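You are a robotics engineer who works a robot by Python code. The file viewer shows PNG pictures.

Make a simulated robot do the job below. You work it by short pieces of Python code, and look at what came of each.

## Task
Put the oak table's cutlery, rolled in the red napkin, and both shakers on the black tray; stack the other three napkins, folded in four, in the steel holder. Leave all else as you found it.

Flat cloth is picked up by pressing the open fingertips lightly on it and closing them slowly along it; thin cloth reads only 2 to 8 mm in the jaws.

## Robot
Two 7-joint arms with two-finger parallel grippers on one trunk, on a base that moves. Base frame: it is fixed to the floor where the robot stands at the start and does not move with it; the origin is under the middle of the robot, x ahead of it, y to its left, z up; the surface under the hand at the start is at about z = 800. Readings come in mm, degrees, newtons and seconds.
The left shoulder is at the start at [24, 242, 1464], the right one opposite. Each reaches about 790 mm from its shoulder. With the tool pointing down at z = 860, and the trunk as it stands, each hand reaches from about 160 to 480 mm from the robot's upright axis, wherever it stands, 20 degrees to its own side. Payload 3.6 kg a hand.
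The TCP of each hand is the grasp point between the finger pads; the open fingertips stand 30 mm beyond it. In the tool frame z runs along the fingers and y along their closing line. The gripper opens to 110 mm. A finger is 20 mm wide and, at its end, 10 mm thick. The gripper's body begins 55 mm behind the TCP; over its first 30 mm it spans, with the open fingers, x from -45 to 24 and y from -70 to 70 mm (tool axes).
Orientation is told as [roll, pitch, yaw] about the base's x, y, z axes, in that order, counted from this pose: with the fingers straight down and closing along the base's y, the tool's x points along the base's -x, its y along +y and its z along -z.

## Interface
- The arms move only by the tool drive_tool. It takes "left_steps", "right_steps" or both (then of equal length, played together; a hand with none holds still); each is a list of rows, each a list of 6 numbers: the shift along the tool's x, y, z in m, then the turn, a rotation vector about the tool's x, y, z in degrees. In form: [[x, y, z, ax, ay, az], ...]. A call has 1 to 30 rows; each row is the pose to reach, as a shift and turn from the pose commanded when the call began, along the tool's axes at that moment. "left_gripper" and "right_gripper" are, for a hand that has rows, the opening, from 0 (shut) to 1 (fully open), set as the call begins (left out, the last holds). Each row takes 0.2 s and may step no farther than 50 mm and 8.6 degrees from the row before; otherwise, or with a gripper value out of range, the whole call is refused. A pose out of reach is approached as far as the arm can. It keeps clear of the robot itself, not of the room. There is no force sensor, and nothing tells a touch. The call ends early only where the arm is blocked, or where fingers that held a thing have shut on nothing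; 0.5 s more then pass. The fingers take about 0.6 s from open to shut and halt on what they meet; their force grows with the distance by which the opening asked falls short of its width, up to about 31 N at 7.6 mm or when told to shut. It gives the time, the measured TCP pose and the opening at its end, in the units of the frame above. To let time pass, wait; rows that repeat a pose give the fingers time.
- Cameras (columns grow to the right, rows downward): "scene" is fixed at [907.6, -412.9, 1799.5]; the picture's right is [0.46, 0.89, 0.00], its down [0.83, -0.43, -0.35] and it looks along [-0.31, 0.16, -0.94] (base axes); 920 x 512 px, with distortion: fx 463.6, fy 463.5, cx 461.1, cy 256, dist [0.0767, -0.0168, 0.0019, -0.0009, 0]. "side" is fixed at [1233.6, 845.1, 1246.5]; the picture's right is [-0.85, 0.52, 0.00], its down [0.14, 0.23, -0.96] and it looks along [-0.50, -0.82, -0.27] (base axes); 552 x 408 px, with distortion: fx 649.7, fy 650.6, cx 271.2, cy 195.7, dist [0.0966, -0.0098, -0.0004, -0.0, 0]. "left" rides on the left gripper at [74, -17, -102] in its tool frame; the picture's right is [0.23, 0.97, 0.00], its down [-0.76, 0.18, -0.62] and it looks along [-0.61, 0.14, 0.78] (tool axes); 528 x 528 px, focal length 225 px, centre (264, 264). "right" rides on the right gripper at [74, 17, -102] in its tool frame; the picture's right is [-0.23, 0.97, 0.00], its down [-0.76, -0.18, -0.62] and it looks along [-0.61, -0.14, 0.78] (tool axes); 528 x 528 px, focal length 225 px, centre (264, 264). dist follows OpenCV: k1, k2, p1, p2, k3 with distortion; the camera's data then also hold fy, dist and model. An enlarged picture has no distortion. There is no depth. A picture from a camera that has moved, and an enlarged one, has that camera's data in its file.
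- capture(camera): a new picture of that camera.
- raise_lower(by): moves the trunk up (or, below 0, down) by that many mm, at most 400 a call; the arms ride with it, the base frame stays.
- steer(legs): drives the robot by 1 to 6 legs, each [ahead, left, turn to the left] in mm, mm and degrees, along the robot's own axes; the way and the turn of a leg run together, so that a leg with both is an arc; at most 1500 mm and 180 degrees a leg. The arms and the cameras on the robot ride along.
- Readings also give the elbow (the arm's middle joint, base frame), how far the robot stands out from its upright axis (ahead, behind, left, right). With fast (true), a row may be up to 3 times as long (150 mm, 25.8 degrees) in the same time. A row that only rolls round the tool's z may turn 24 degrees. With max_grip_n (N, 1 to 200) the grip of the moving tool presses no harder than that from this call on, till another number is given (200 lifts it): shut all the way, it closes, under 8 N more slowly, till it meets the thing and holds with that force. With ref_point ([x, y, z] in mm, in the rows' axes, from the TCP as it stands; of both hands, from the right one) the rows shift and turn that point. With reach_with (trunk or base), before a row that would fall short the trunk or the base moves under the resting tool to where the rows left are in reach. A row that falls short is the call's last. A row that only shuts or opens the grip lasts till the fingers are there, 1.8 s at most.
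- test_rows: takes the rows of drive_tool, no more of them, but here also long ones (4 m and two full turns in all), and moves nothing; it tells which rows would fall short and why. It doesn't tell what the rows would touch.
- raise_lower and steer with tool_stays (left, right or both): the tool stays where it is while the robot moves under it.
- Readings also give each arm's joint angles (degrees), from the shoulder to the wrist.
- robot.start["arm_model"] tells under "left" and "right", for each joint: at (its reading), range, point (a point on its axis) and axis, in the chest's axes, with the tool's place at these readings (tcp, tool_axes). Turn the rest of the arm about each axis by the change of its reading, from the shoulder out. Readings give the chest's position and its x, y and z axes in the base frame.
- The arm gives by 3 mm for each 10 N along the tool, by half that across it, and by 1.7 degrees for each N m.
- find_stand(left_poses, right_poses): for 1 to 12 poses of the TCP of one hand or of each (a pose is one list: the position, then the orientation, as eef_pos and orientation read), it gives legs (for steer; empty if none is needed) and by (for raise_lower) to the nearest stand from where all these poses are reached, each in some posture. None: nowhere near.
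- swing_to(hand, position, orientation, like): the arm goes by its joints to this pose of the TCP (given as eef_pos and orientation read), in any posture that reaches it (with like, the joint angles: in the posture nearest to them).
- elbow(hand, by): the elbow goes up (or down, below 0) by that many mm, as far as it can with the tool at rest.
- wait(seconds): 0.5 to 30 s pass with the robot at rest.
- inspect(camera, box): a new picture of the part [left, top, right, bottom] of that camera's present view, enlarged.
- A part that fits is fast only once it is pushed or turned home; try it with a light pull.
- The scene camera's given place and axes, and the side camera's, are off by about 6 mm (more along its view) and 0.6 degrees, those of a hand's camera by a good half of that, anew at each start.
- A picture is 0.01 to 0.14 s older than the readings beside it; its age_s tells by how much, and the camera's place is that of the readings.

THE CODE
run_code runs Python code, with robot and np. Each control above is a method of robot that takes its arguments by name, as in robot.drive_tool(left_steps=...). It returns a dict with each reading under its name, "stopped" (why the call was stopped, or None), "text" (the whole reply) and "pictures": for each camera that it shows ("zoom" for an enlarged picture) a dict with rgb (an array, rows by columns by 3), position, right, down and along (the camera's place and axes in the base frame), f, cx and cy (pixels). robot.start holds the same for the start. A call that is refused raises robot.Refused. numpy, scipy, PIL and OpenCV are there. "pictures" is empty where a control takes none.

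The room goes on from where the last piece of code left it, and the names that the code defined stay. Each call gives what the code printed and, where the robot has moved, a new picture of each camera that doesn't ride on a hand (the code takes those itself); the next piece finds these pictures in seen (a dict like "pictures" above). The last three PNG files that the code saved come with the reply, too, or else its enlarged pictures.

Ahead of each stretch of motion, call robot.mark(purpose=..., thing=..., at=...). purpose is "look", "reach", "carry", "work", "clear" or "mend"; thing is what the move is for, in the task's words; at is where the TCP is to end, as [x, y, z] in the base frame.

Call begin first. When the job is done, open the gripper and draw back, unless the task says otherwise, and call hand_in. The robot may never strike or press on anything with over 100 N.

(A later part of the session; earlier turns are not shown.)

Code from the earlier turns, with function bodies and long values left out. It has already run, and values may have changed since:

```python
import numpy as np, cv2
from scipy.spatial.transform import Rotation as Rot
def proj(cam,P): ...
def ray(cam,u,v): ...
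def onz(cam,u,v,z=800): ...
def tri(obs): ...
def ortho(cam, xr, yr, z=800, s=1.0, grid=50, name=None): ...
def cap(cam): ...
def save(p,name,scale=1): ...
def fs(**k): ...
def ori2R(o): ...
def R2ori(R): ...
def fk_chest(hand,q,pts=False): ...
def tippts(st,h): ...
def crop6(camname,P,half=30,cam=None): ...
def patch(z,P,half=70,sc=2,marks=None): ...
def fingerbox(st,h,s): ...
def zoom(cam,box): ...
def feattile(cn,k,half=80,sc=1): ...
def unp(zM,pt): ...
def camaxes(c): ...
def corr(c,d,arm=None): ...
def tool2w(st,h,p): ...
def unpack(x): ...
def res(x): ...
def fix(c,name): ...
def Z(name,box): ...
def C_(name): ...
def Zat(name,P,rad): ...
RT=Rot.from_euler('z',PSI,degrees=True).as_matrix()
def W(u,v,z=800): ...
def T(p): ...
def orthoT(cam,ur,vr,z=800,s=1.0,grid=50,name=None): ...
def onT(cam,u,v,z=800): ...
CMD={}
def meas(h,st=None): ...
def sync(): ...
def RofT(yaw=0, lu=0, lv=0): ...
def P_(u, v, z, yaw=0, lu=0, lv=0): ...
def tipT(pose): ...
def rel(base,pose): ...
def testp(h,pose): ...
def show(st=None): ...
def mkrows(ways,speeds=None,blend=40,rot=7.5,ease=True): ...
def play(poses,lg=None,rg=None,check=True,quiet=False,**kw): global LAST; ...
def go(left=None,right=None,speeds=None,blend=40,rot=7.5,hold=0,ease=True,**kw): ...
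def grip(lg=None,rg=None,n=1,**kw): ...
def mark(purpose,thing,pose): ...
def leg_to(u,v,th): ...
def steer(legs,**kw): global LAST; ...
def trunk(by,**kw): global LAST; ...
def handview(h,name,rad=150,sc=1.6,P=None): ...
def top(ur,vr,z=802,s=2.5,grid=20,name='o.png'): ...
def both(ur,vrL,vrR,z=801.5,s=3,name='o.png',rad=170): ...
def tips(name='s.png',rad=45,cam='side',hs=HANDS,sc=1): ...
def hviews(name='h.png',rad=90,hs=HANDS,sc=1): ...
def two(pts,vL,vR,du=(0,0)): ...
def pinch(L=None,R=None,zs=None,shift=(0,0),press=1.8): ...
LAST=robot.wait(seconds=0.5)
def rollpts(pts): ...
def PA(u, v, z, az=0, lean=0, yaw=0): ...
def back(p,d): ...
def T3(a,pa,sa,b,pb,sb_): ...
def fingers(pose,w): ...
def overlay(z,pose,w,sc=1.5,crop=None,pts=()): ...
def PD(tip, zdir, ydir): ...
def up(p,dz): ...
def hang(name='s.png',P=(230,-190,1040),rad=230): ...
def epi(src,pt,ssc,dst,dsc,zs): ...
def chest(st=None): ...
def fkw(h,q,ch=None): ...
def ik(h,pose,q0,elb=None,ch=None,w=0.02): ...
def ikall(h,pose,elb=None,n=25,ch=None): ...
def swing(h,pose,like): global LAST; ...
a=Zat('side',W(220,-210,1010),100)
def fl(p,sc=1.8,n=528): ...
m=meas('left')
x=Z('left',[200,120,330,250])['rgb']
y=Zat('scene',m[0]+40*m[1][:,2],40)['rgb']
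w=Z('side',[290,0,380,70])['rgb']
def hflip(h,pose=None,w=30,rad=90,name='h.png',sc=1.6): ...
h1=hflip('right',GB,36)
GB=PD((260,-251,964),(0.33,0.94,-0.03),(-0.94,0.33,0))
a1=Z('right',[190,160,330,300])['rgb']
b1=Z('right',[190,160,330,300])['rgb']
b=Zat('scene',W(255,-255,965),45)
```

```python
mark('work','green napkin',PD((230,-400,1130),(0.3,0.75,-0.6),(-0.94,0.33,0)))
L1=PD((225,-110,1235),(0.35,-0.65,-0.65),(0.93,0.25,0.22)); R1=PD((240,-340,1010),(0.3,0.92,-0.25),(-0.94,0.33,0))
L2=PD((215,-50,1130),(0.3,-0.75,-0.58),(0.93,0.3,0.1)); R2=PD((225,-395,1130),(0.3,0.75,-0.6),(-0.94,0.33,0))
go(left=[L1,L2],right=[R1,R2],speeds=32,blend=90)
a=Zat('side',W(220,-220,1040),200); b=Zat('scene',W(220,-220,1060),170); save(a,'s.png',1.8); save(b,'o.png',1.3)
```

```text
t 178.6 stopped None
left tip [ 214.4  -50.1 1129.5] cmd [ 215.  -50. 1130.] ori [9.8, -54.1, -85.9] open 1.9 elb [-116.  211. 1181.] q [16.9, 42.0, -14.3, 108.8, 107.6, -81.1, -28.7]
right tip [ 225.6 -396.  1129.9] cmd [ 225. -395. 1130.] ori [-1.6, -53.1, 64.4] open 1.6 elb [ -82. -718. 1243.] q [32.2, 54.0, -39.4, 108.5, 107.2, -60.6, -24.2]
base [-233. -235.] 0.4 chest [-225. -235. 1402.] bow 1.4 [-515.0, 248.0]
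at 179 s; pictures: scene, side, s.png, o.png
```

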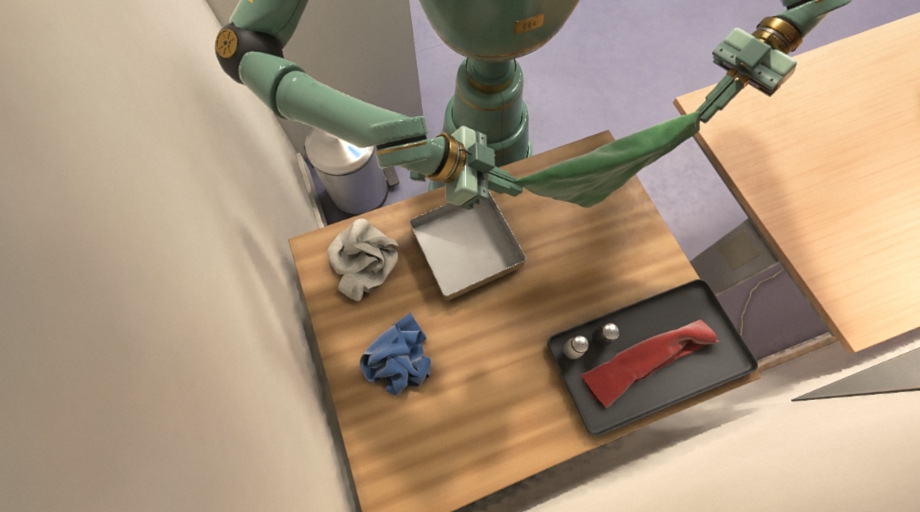

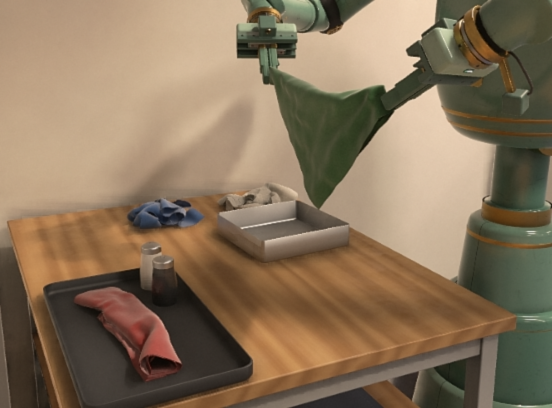

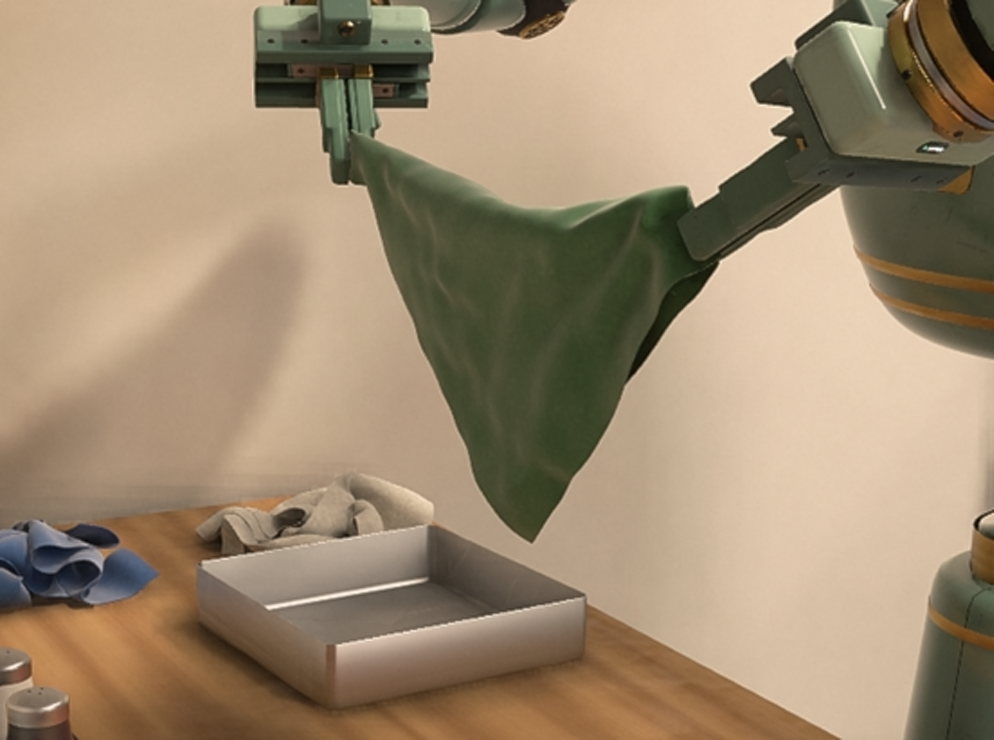

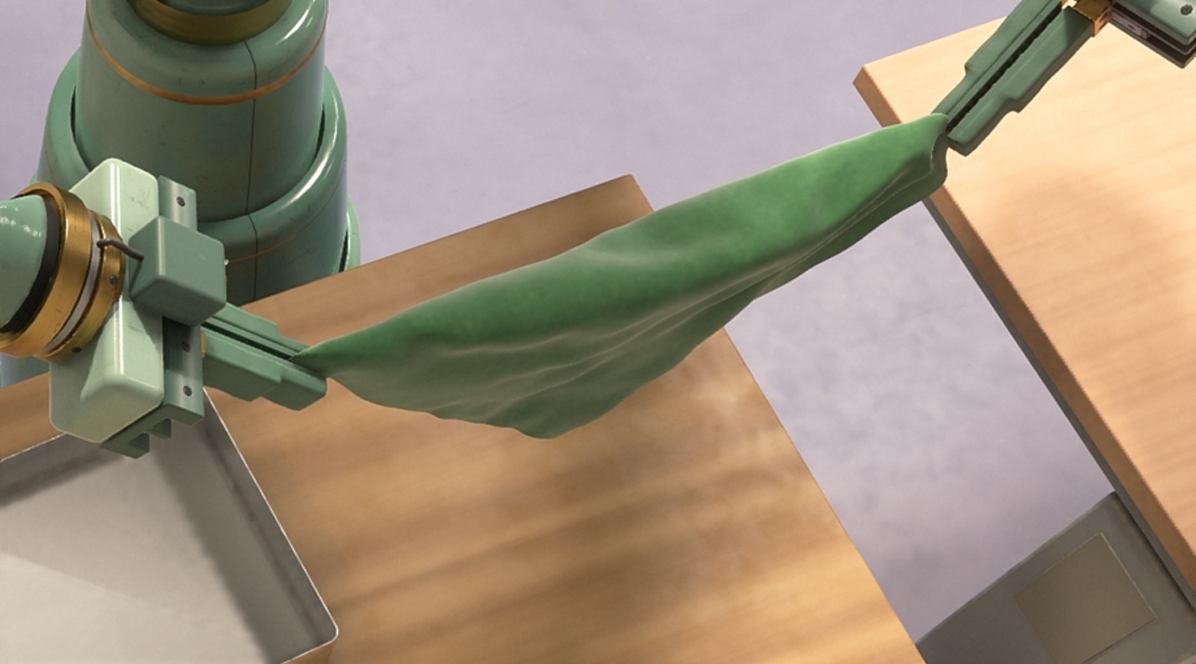

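```python
L3=PD((215,-55,1020),(0.3,-0.9,-0.3),(0.93,0.3,0.0)); R3=PD((230,-325,1262),(0.35,0.62,-0.70),(-0.94,0.33,0))
ok=go(left=[L3],right=[R3],speeds=34)
a=Zat('side',W(220,-220,1040),200); save(a,'s0.png',1.3)
zd=(0.35,0.62,-0.70)
R4=PD((230,-290,1265),zd,(0.15,0.7,0.7)); R5=PD((230,-260,1265),zd,(0.9,-0.4,0))
print(RT.T@R3[1],RT.T@R4[1],RT.T@R5[1],sep='\n')
q=np.array(LAST['right_joint angles']); s=ik('right',R4,q); print(s); print(ik('right',R5,s[0]))
```

```text
t 182.5 stopped None
left tip [ 216.4  -55.1 1019.5] cmd [ 215.  -55. 1020.] ori [1.3, -72.6, -78.3] open 1.9 elb [-138.  143. 1127.] q [9.5, 26.5, -7.6, 81.3, 123.0, -81.2, -63.7]
right tip [ 231.3 -325.2 1262.2] cmd [ 230. -325. 1262.] ori [-7.0, -45.2, 64.7] open 1.6 elb [   8. -684. 1301.] q [61.3, 46.0, -49.6, 118.3, 101.1, -81.8, 18.5]
base [-233. -235.] 0.4 chest [-224. -235. 1401.] bow 1.4 [-515.0, 248.0]
[[-0.23 -0.91  0.35]
 [-0.67  0.41  0.62]
 [-0.71 -0.09 -0.7 ]]
[[-0.92  0.15  0.35]
 [ 0.35  0.7   0.62]
 [-0.15  0.7  -0.7 ]]
[[ 0.29  0.89  0.35]
 [ 0.64 -0.45  0.62]
 [ 0.71  0.05 -0.7 ]]
(array([ 66.4,  41.8, -55.9, 117.8,  97.2, -80.4, 108.8]), 0.0, array([  30., -665., 1311.]))
(array([ 137.7,   22.6, -145. ,  116.5,  136.9,   -3.7,  164.2]), 0.1, array([  17., -580., 1598.]))
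at 183 s; pictures: scene, side, s0.png
```

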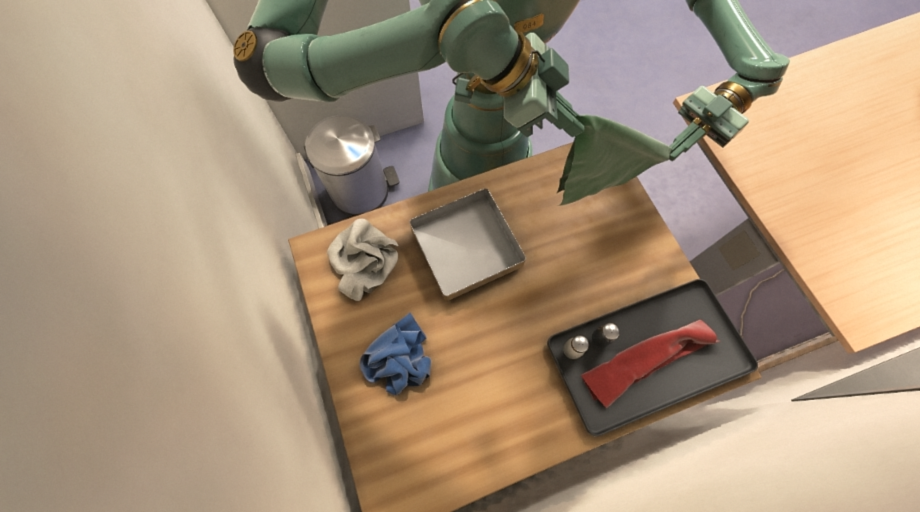

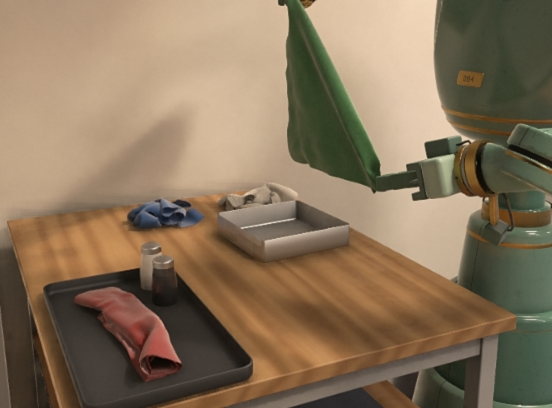

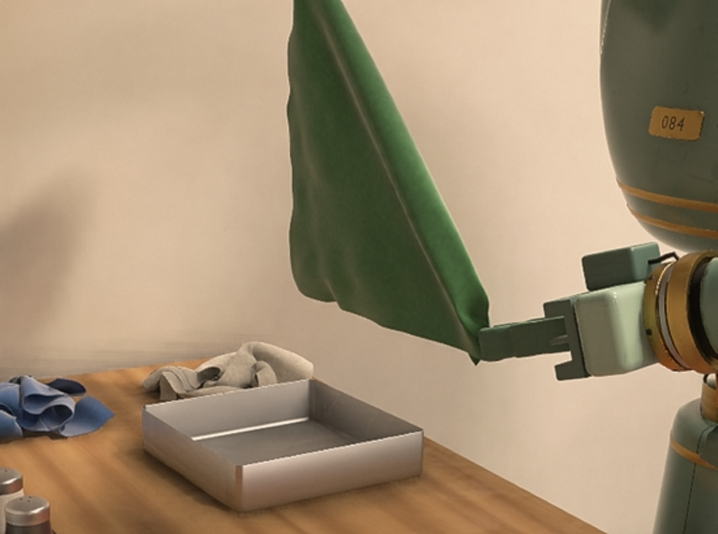

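```python
grip(lg=36,quiet=True)
LAST=robot.wait(seconds=4)
a=Zat('side',W(225,-320,1030),200); b=Zat('scene',W(225,-320,1030),150); save(a,'s.png',1.8); save(b,'o.png',1.3)
h1=Z('left',[100,100,428,428]); save(h1['rgb'][::-1,::-1].copy(),'h.png',1.6)
```

```text
at 189 s; pictures: scene, side, s.png, o.png, h.png
```

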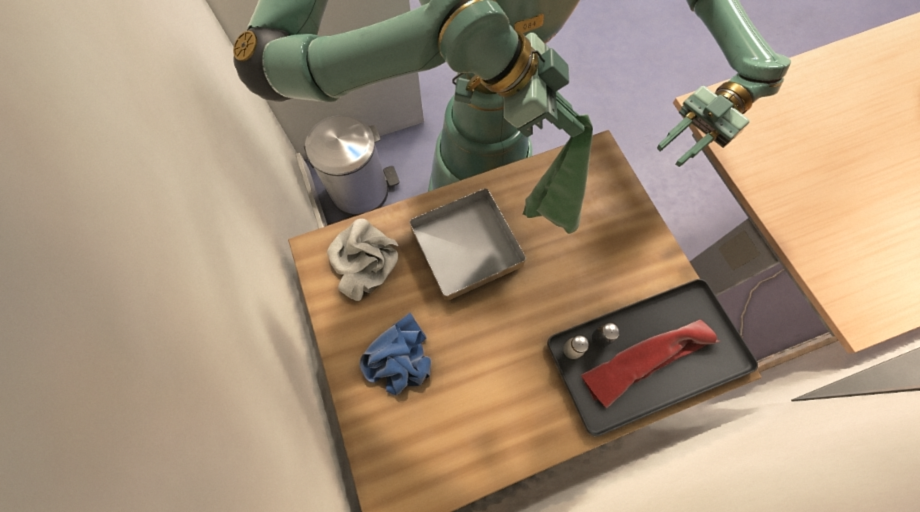

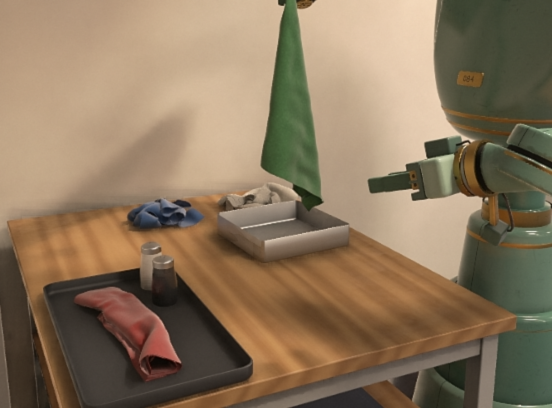

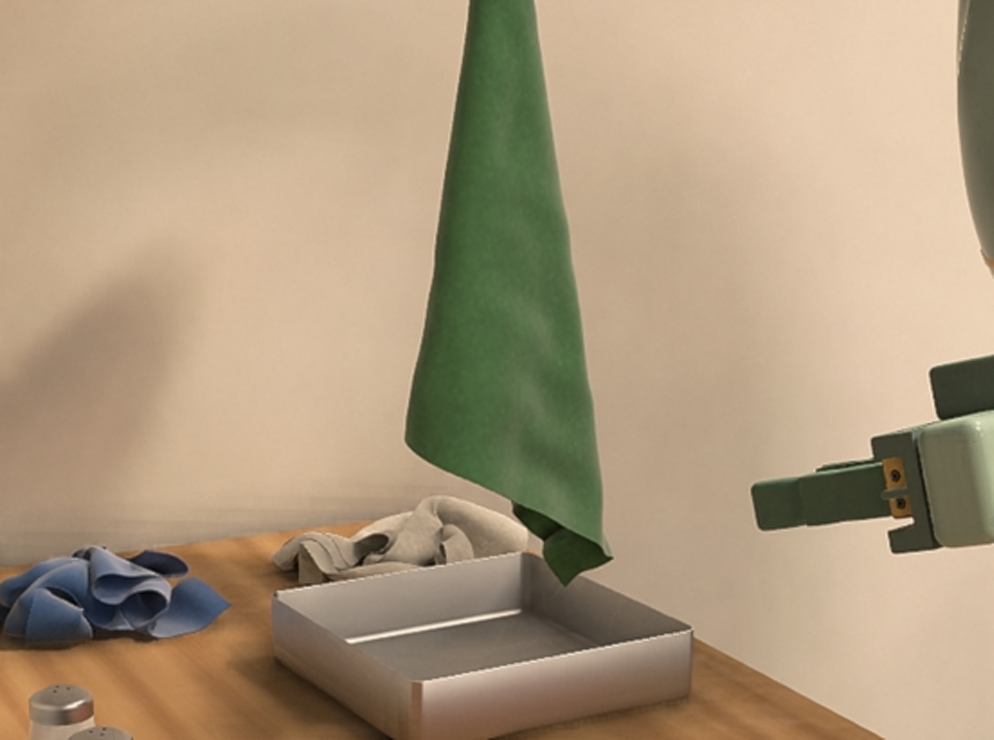

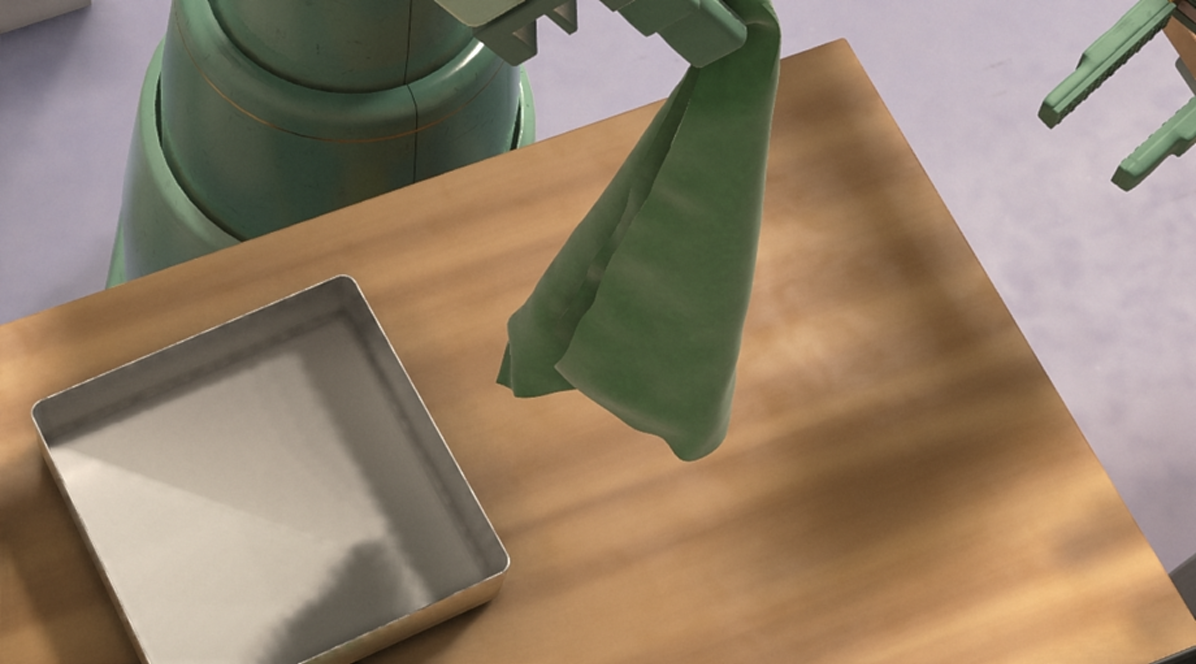

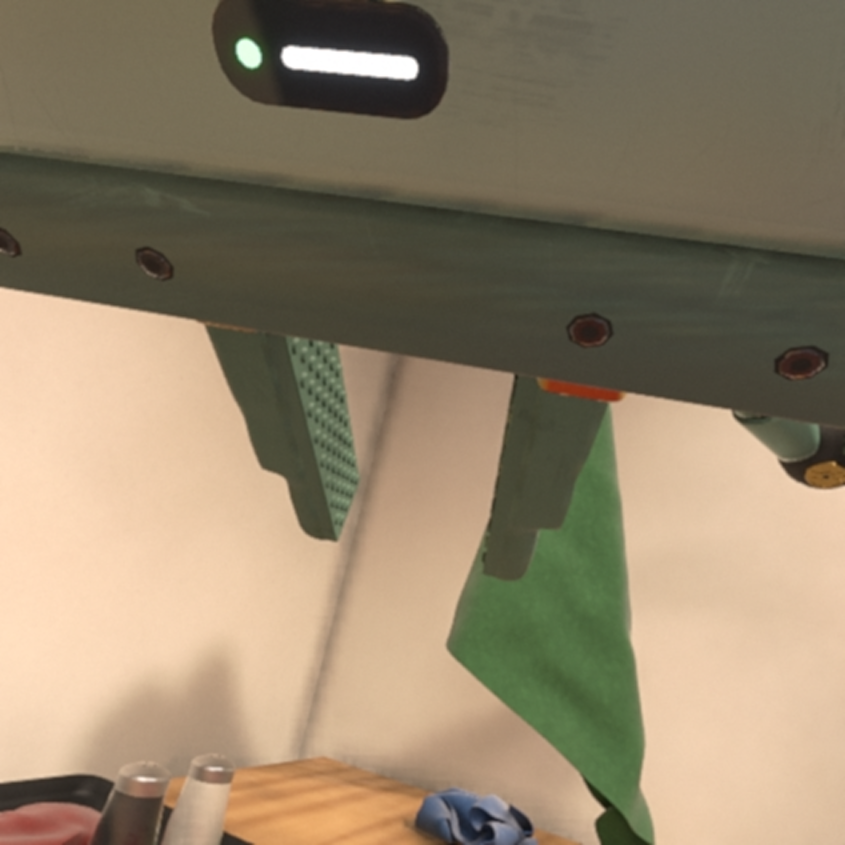

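```python
print('fold',T3(b,(690,461),1.3,a,(405,440),1.8),'bottom',T3(b,(497,383),1.3,a,(566,586),1.8),T3(b,(520,397),1.3,a,(566,586),1.8))
g=meas('right'); gt=g[0]+30*g[1][:,2]
def onsphere(cam,pt,sc,c,r):
    d=ray(cam,pt[0]/sc,pt[1]/sc); o=cam['position']-c; B=o@d; t=-B+np.sqrt(B*B-(o@o-r*r)); return T(cam['position']+t*d).round(1)
for r_ in (255,265,275): print(r_,onsphere(b,(555,367),1.3,gt,r_),onsphere(b,(510,320),1.3,gt,r_))
e=Zat('scene',W(235,-340,990),60); save(e,'o.png',1.3)
h2=Z('right',[100,0,428,328]); save(h2,'h.png',1.6)
```

```text
fold (array([ 288.7, -299. , 1001.5]), 1.0) bottom (array([ 176.7, -330.5,  896.9]), 1.5) (array([ 185.5, -321.6,  898.8]), 5.2)
255 [ 224.7 -338.1 1007.8] [ 196.3 -348.5 1010.8]
265 [ 220.7 -334.6  997.8] [ 192.  -345.1 1001. ]
275 [ 216.8 -331.1  987.8] [ 187.8 -341.8  991.3]
at 191 s; pictures: o.png, h.png
```

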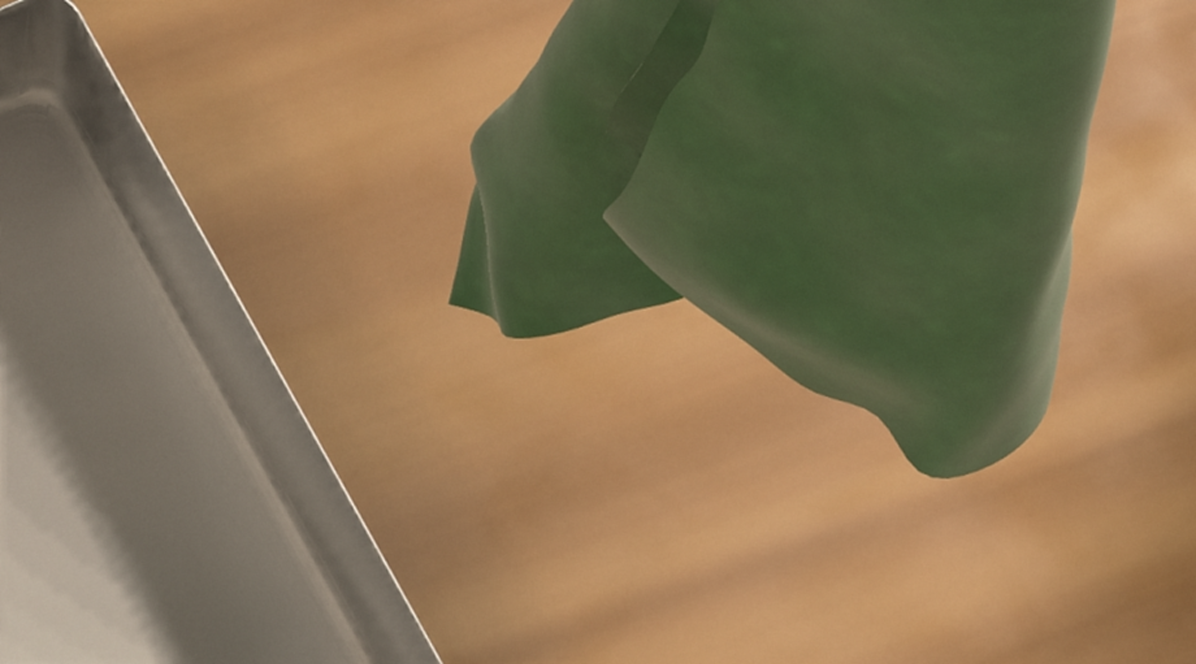

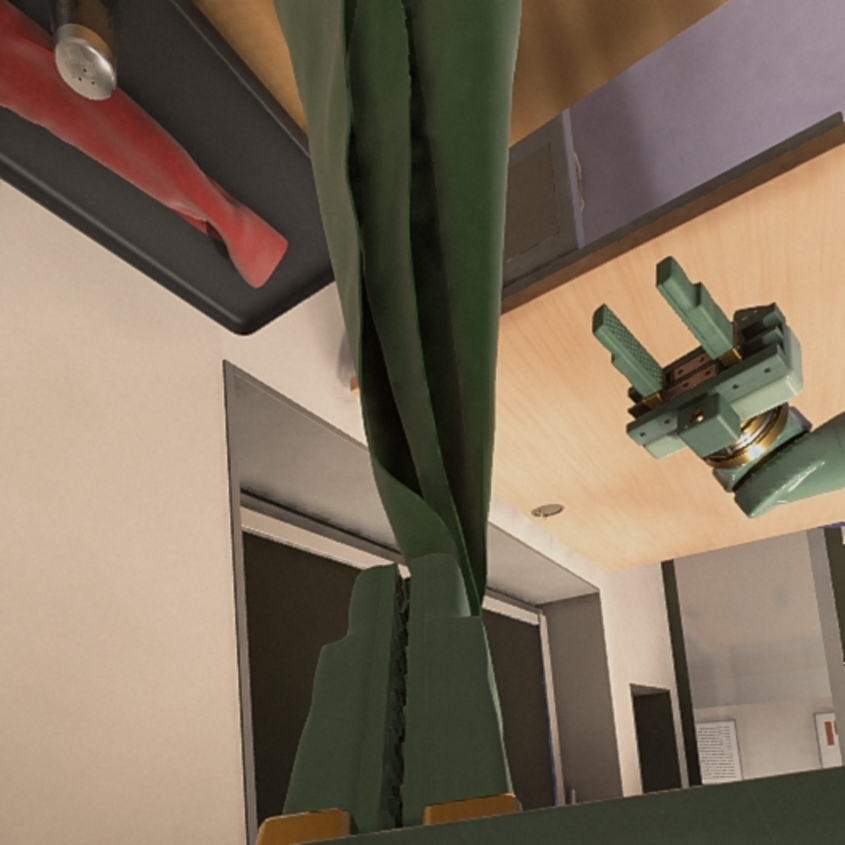

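```python
R4=PD((235,-275,1262),(0.3,0.6,-0.74),(0.2,0.72,0.66))
LP=PD((150,-140,1005),(0.57,-0.82,-0.05),(0.82,0.57,0))
mark('reach','green napkin',PD((215,-240,1000),(0.57,-0.82,-0.05),(0.82,0.57,0)))
go(left=[LP],right=[R4],speeds=30,rot=7)
LAST=robot.wait(seconds=3)
def trio(P,rad=90,hand='left',hrad=110,flip=True):
    a=Zat('side',W(*P),rad); b=Zat('scene',W(*P),rad*0.85)
    c=C_(hand); u,v=proj(c,W(*P)); h=Z(hand,[u-hrad,v-hrad,u+hrad,v+hrad])
    save(a,'s.png',1.6); save(b,'o.png',1.2); save(h,'h.png',1.6); return a,b,h
a,b,h1=trio((225,-250,1000),110)
```

```text
t 193.8 stopped None
left tip [ 151.  -139.6 1005.3] cmd [ 150. -140. 1005.] ori [-3.9, -87.4, -56.9] open 35.9 elb [-254.   40. 1095.] q [-12.9, 6.1, -0.4, 94.2, 117.3, -63.9, -83.0]
right tip [ 236.8 -275.4 1262.3] cmd [ 235. -275. 1262.] ori [41.8, -5.4, -26.4] open 1.6 elb [  46. -648. 1324.] q [70.7, 38.2, -59.8, 112.8, 100.7, -82.5, 110.9]
base [-233. -235.] 0.4 chest [-225. -235. 1403.] bow 1.4 [-515.0, 248.0]
at 198 s; pictures: scene, side, s.png, o.png, h.png
```

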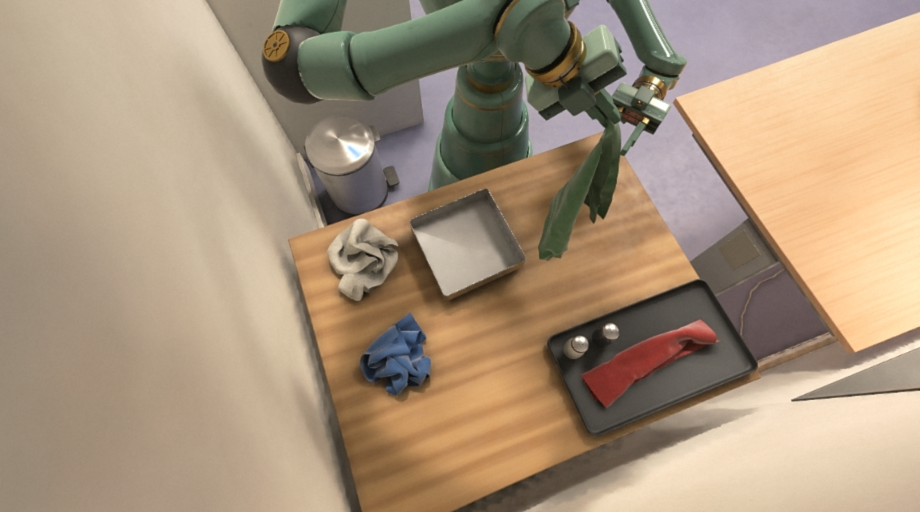

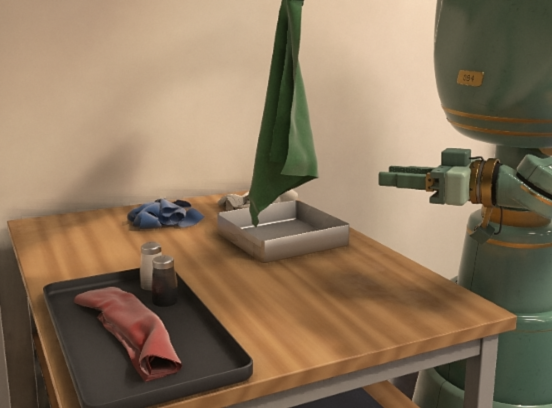

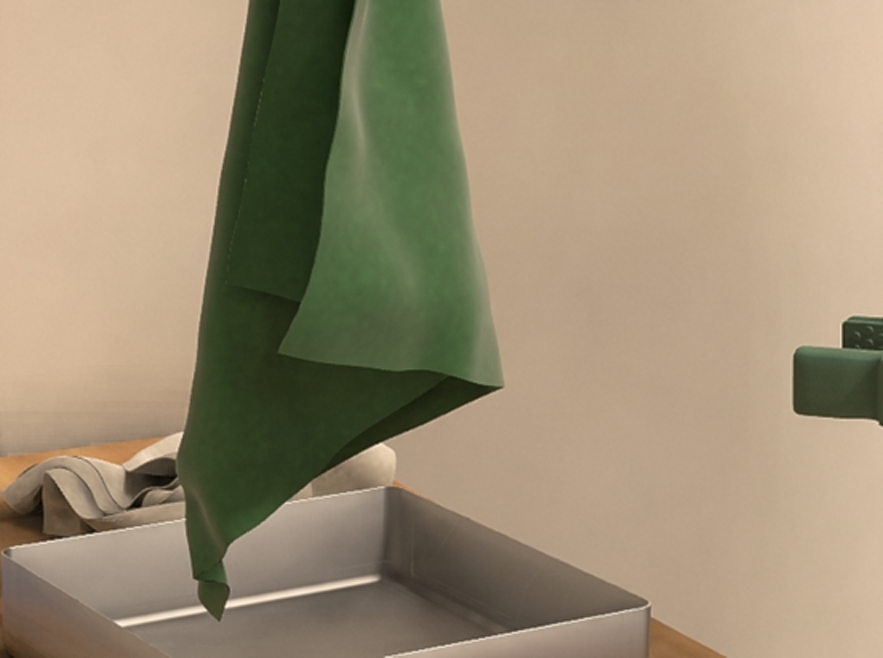

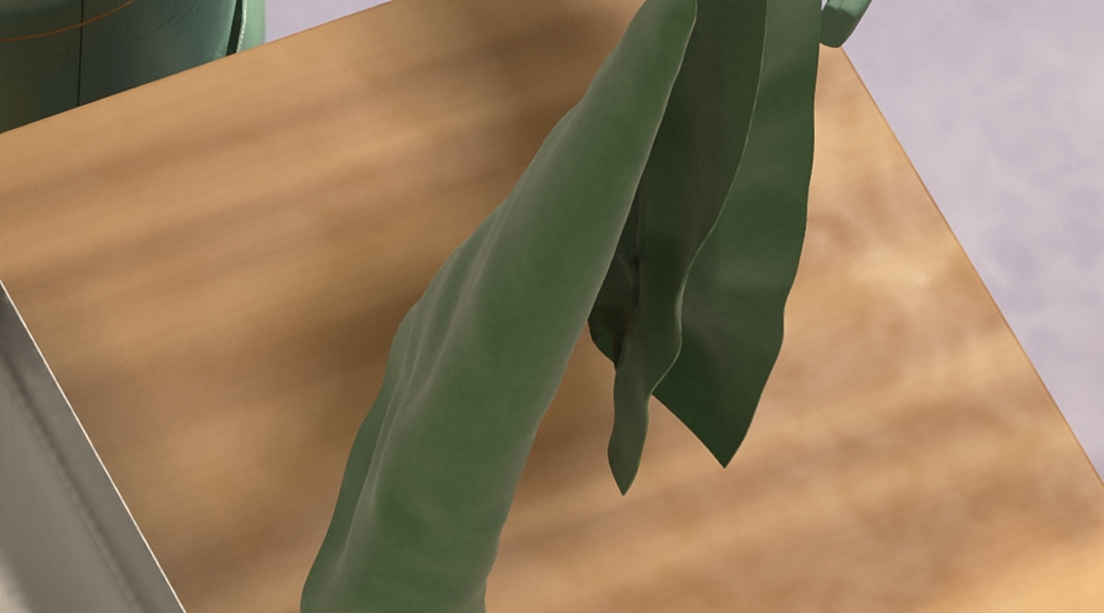

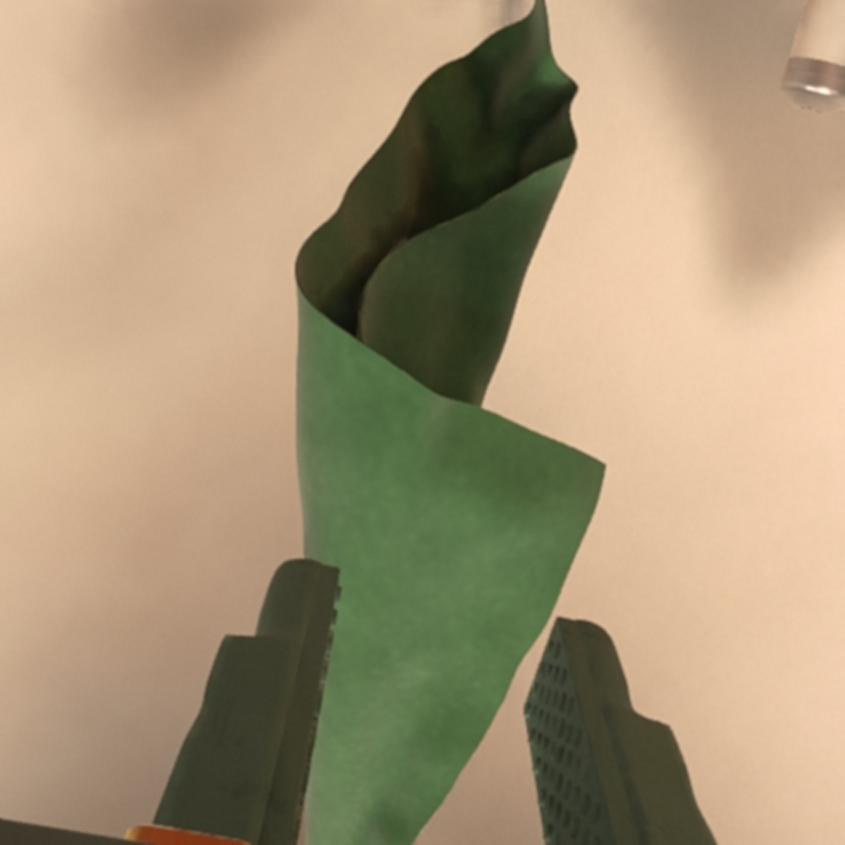

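```python
print('E1',T3(b,(725,467),1.2,a,(279,352),1.6),T3(b,(725,467),1.2,h1,(605,465),1.6),T3(a,(279,352),1.6,h1,(605,465),1.6))
print('E1 low fold',T3(a,(503,386),1.6,h1,(298,285),1.6),T3(a,(430,370),1.6,h1,(437,394),1.6))
print('E1 up',T3(b,(783,335),1.2,a,(316,258),1.6))
print('E2',T3(b,(623,495),1.2,a,(226,285),1.6))
```

```text
E1 (array([ 294.4, -229.5, 1004.2]), 1.6) (array([ 291.6, -231.3, 1004.9]), 2.7) (array([ 292.8, -235.2, 1003.6]), 1.5)
E1 low fold (array([ 190.2, -269.8,  972.2]), 1.0) (array([ 229.1, -249.8,  988.9]), 3.1)
E1 up (array([ 281.2, -215.6, 1039.6]), 8.8)
E2 (array([ 295.5, -267.9, 1018.3]), 1.2)
at 198 s; pictures: none, as the robot has not moved
```

```python
def roll(p,deg): return p[0],p[1]@Rot.from_euler('z',deg,degrees=True).as_matrix()
print(RT.T@roll(CMD['right'],-40)[1])
go(right=[roll(CMD['right'],-38)],rot=5)
LAST=robot.wait(seconds=3)
a,b,h1=trio((235,-240,1000),110)
```

```text
[[-0.84 -0.45  0.3 ]
 [-0.2   0.77  0.6 ]
 [-0.5   0.45 -0.74]]
t 199.8 stopped None
left tip [ 151.2 -139.5 1005.1] cmd [ 150. -140. 1005.] ori [-4.1, -87.4, -56.8] open 35.9 elb [-253.   40. 1095.] q [-12.8, 6.2, -0.4, 94.1, 117.3, -63.9, -83.0]
right tip [ 236.9 -274.9 1262. ] cmd [ 235. -275. 1262.] ori [32.1, -29.0, 5.3] open 1.6 elb [  46. -645. 1318.] q [69.2, 37.4, -57.9, 112.7, 100.6, -84.2, 73.1]
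base [-233. -235.] 0.4 chest [-225. -235. 1403.] bow 1.4 [-515.0, 248.0]
at 203 s; pictures: scene, side, s.png, o.png, h.png
```

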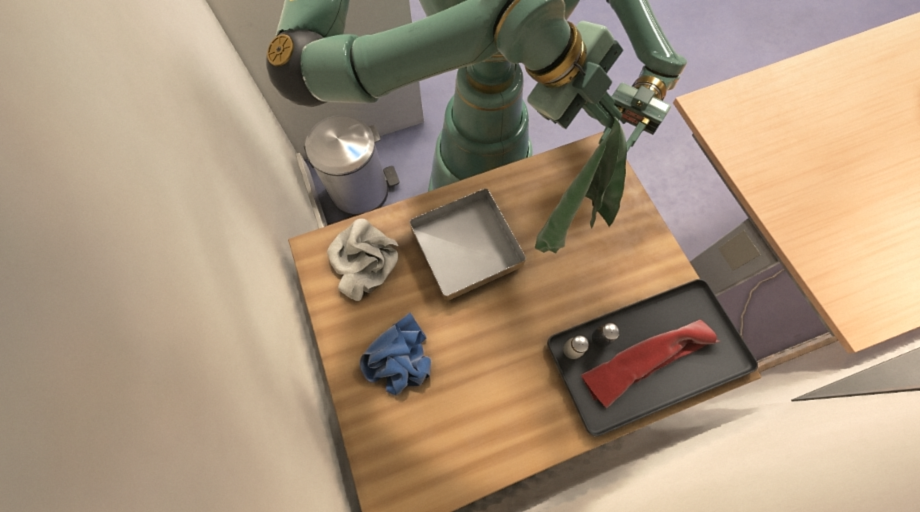

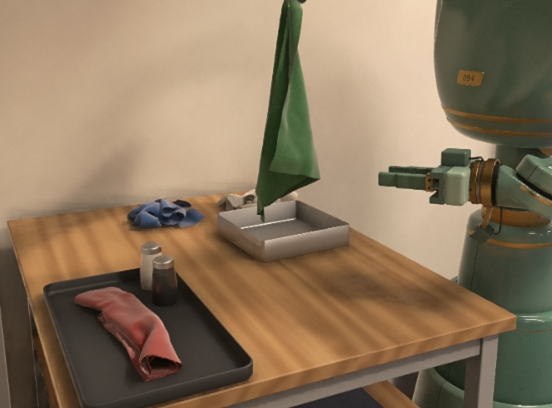

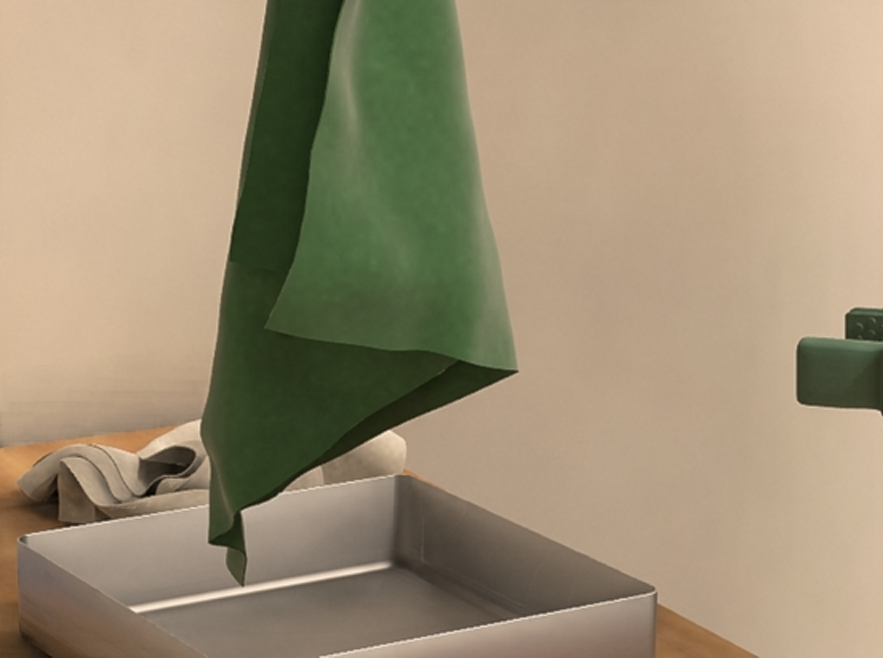

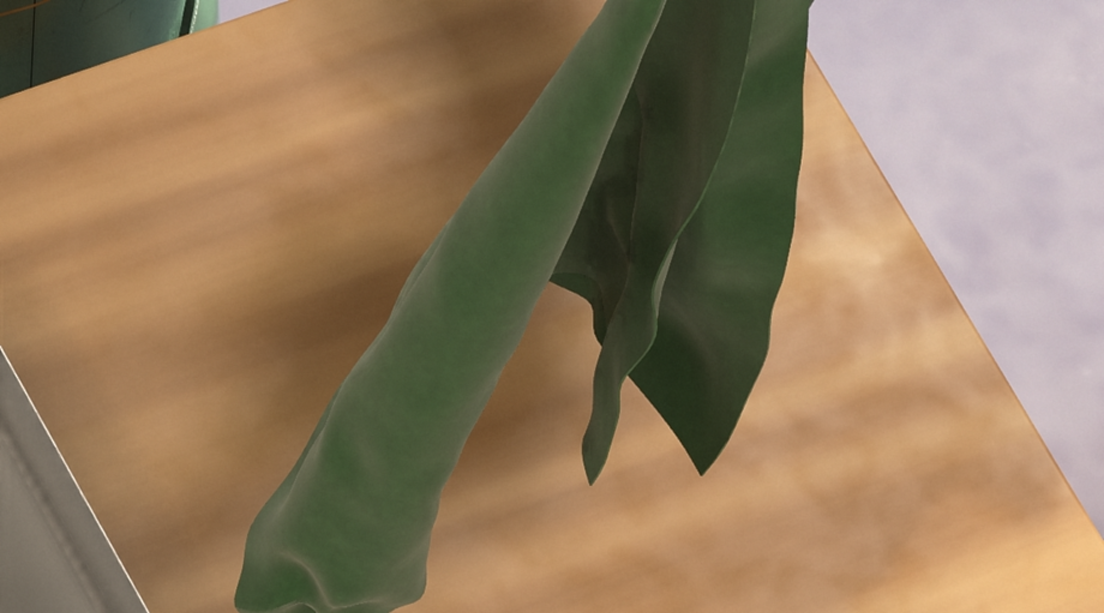

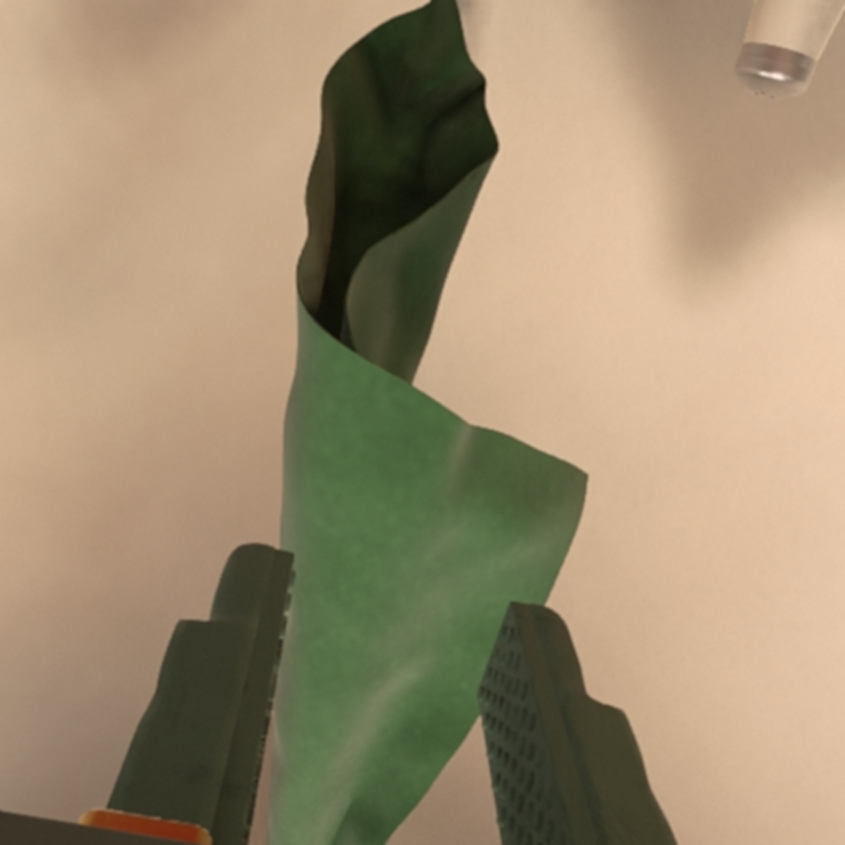

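```python
def spin(p,deg,tip):
    R=Rot.from_euler('z',deg,degrees=True).as_matrix()@p[1]; return W(*tip)-30*R[:,2],R
R5=spin(CMD['right'],55,(160,-290,1272))
LP=PD((185,-110,1022),(-0.2,-0.98,-0.05),(0.98,-0.2,0))
print(testp('right',R5),testp('left',LP))
go(left=[LP],right=[R5],speeds=22,rot=5.5)
LAST=robot.wait(seconds=3)
a,b,h1=trio((160,-235,1015),100)
```

```text
every row is in reach every row is in reach
t 205.7 stopped None
left tip [ 185.8 -110.1 1022.1] cmd [ 185. -110. 1022.] ori [3.9, -87.5, -111.1] open 35.9 elb [ -33.   93. 1156.] q [31.3, 17.6, -20.2, 43.1, 153.4, -124.1, -67.9]
right tip [ 161.9 -290.6 1272.7] cmd [ 160. -290. 1272.] ori [32.1, -28.9, 60.2] open 1.6 elb [  60. -627. 1328.] q [72.2, 33.4, -56.8, 97.2, 147.8, -110.2, 25.4]
base [-233. -235.] 0.4 chest [-225. -235. 1403.] bow 1.4 [-515.0, 248.0]
at 209 s; pictures: scene, side, s.png, o.png, h.png
```

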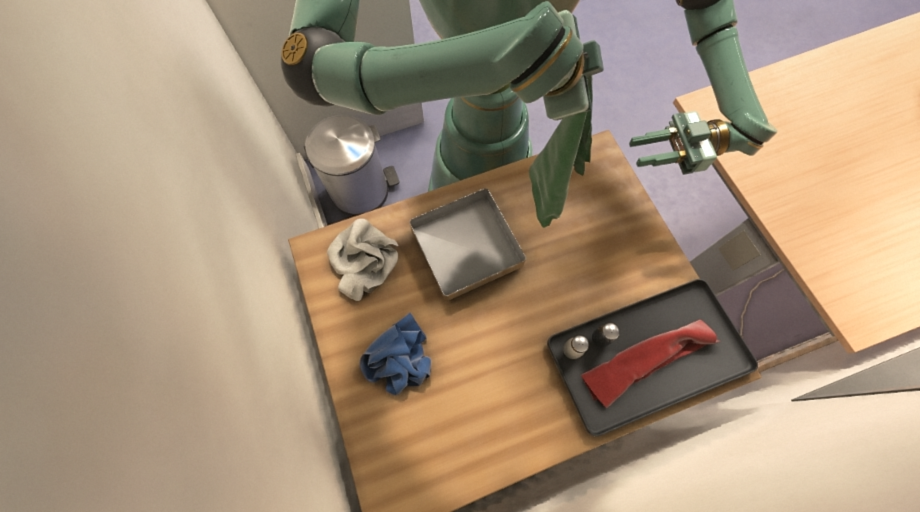

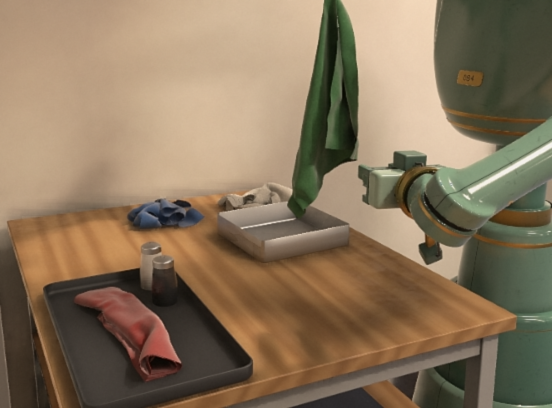

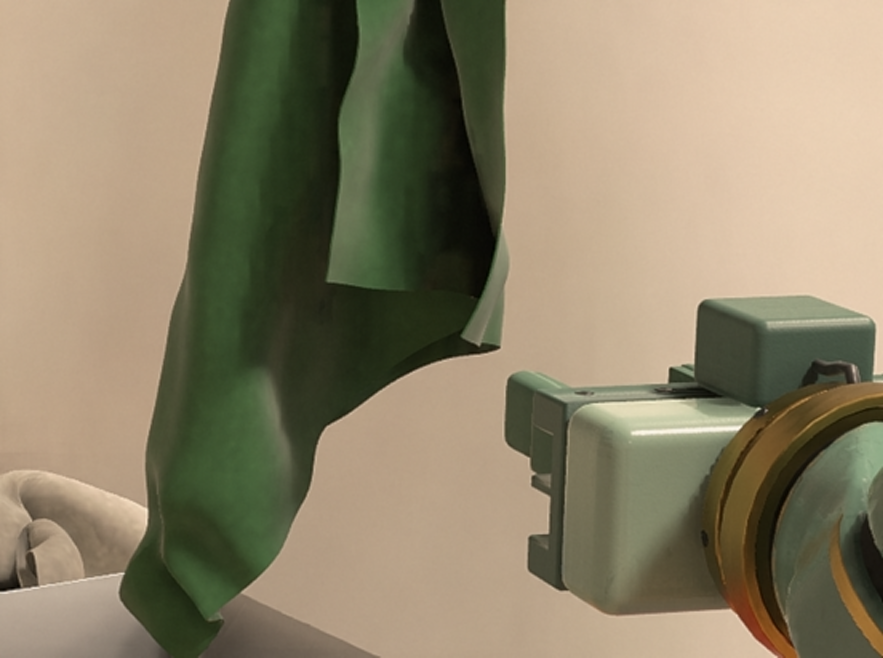

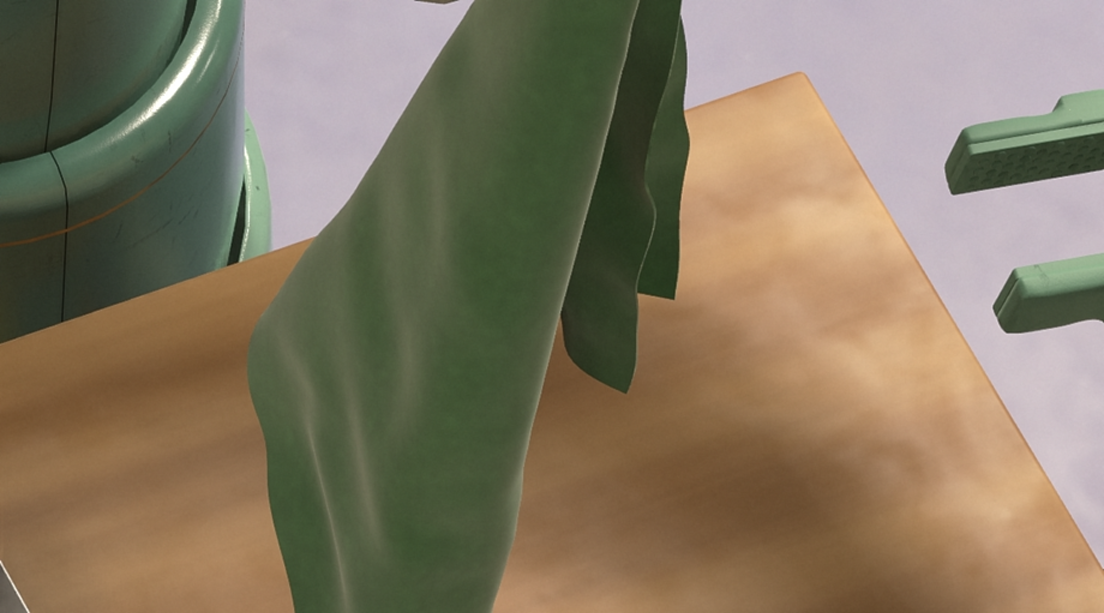

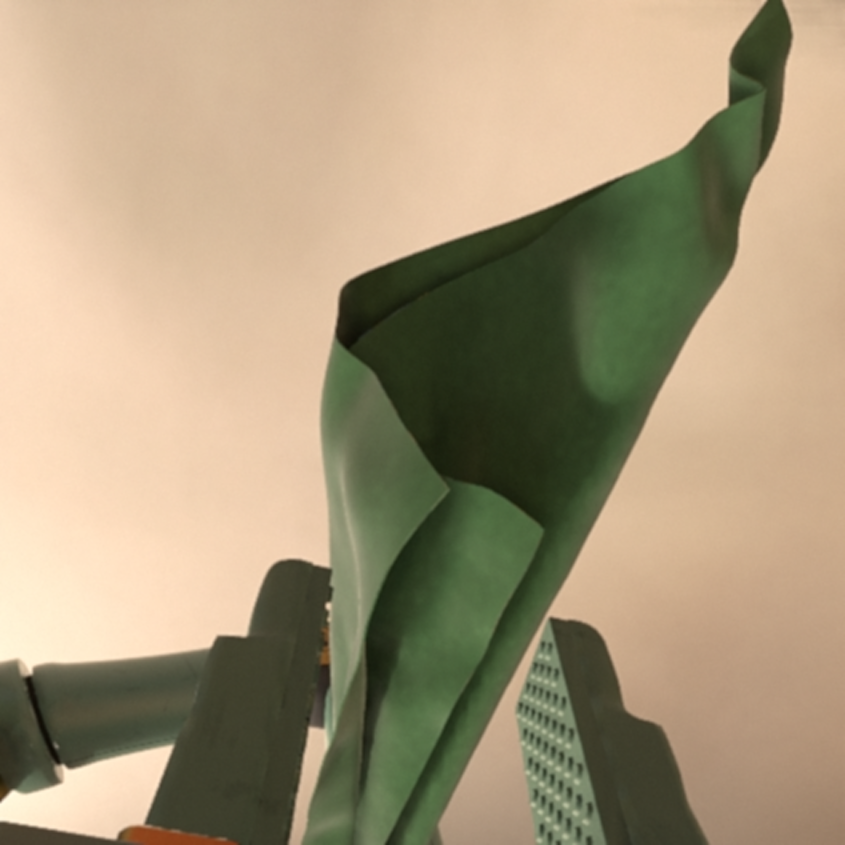

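```python
print('E1',T3(b,(675,299),1.2,a,(461,335),1.6),T3(b,(675,299),1.2,h1,(450,490),1.6),T3(a,(461,335),1.6,h1,(450,490),1.6))
print('E1 low',T3(a,(480,346),1.6,h1,(374,373),1.6),T3(b,(638,292),1.2,h1,(425,450),1.6),T3(a,(499,347),1.6,h1,(337,340),1.6))
print('E1 up',T3(b,(689,145),1.2,a,(497,232),1.6))
print('E2',T3(b,(627,393),1.2,a,(327,282),1.6),T3(b,(627,393),1.2,h1,(543,530),1.6))
```

```text
E1 (array([ 172.7, -204.6, 1020.6]), 0.0) (array([ 174.5, -206.3, 1023.2]), 0.6) (array([ 175.4, -200.8, 1021.5]), 0.2)
E1 low (array([ 142.4, -241. , 1006.9]), 0.1) (array([ 165.3, -211. , 1016.2]), 0.4) (array([ 127.6, -252.6, 1003. ]), 0.2)
E1 up (array([ 155.2, -202.6, 1054.7]), 7.7)
E2 (array([ 199.9, -236.5, 1033.1]), 0.0) (array([ 202. , -238.1, 1036. ]), 0.8)
at 209 s; pictures: none, as the robot has not moved
```

```python
GL=PD((163,-223,1028),(-0.22,-0.97,-0.10),(0.97,-0.22,0))
mark('reach','green napkin',GL)
go(left=[back(GL,55),GL],speeds=[24,13],blend=25)
a1=Z('left',[190,150,330,290])['rgb']
b=Zat('scene',W(165,-215,1028),45); save(b,'o.png'); save(a1,'h.png')
```

```text
t 210.8 stopped None
left tip [ 163.7 -223.  1028.4] cmd [ 163. -223. 1028.] ori [0.0, -84.6, -108.5] open 35.9 elb [ -60.   50. 1128.] q [24.4, 9.9, -22.4, 60.8, 136.0, -106.2, -66.5]
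right tip [ 161.6 -290.2 1272.2] cmd [ 160. -290. 1272.] ori [32.1, -28.9, 60.2] open 1.6 elb [  60. -627. 1328.] q [72.1, 33.5, -56.7, 97.4, 147.6, -110.0, 25.4]
base [-233. -235.] 0.4 chest [-224. -235. 1403.] bow 1.4 [-515.0, 248.0]
at 211 s; pictures: scene, side, o.png, h.png
```

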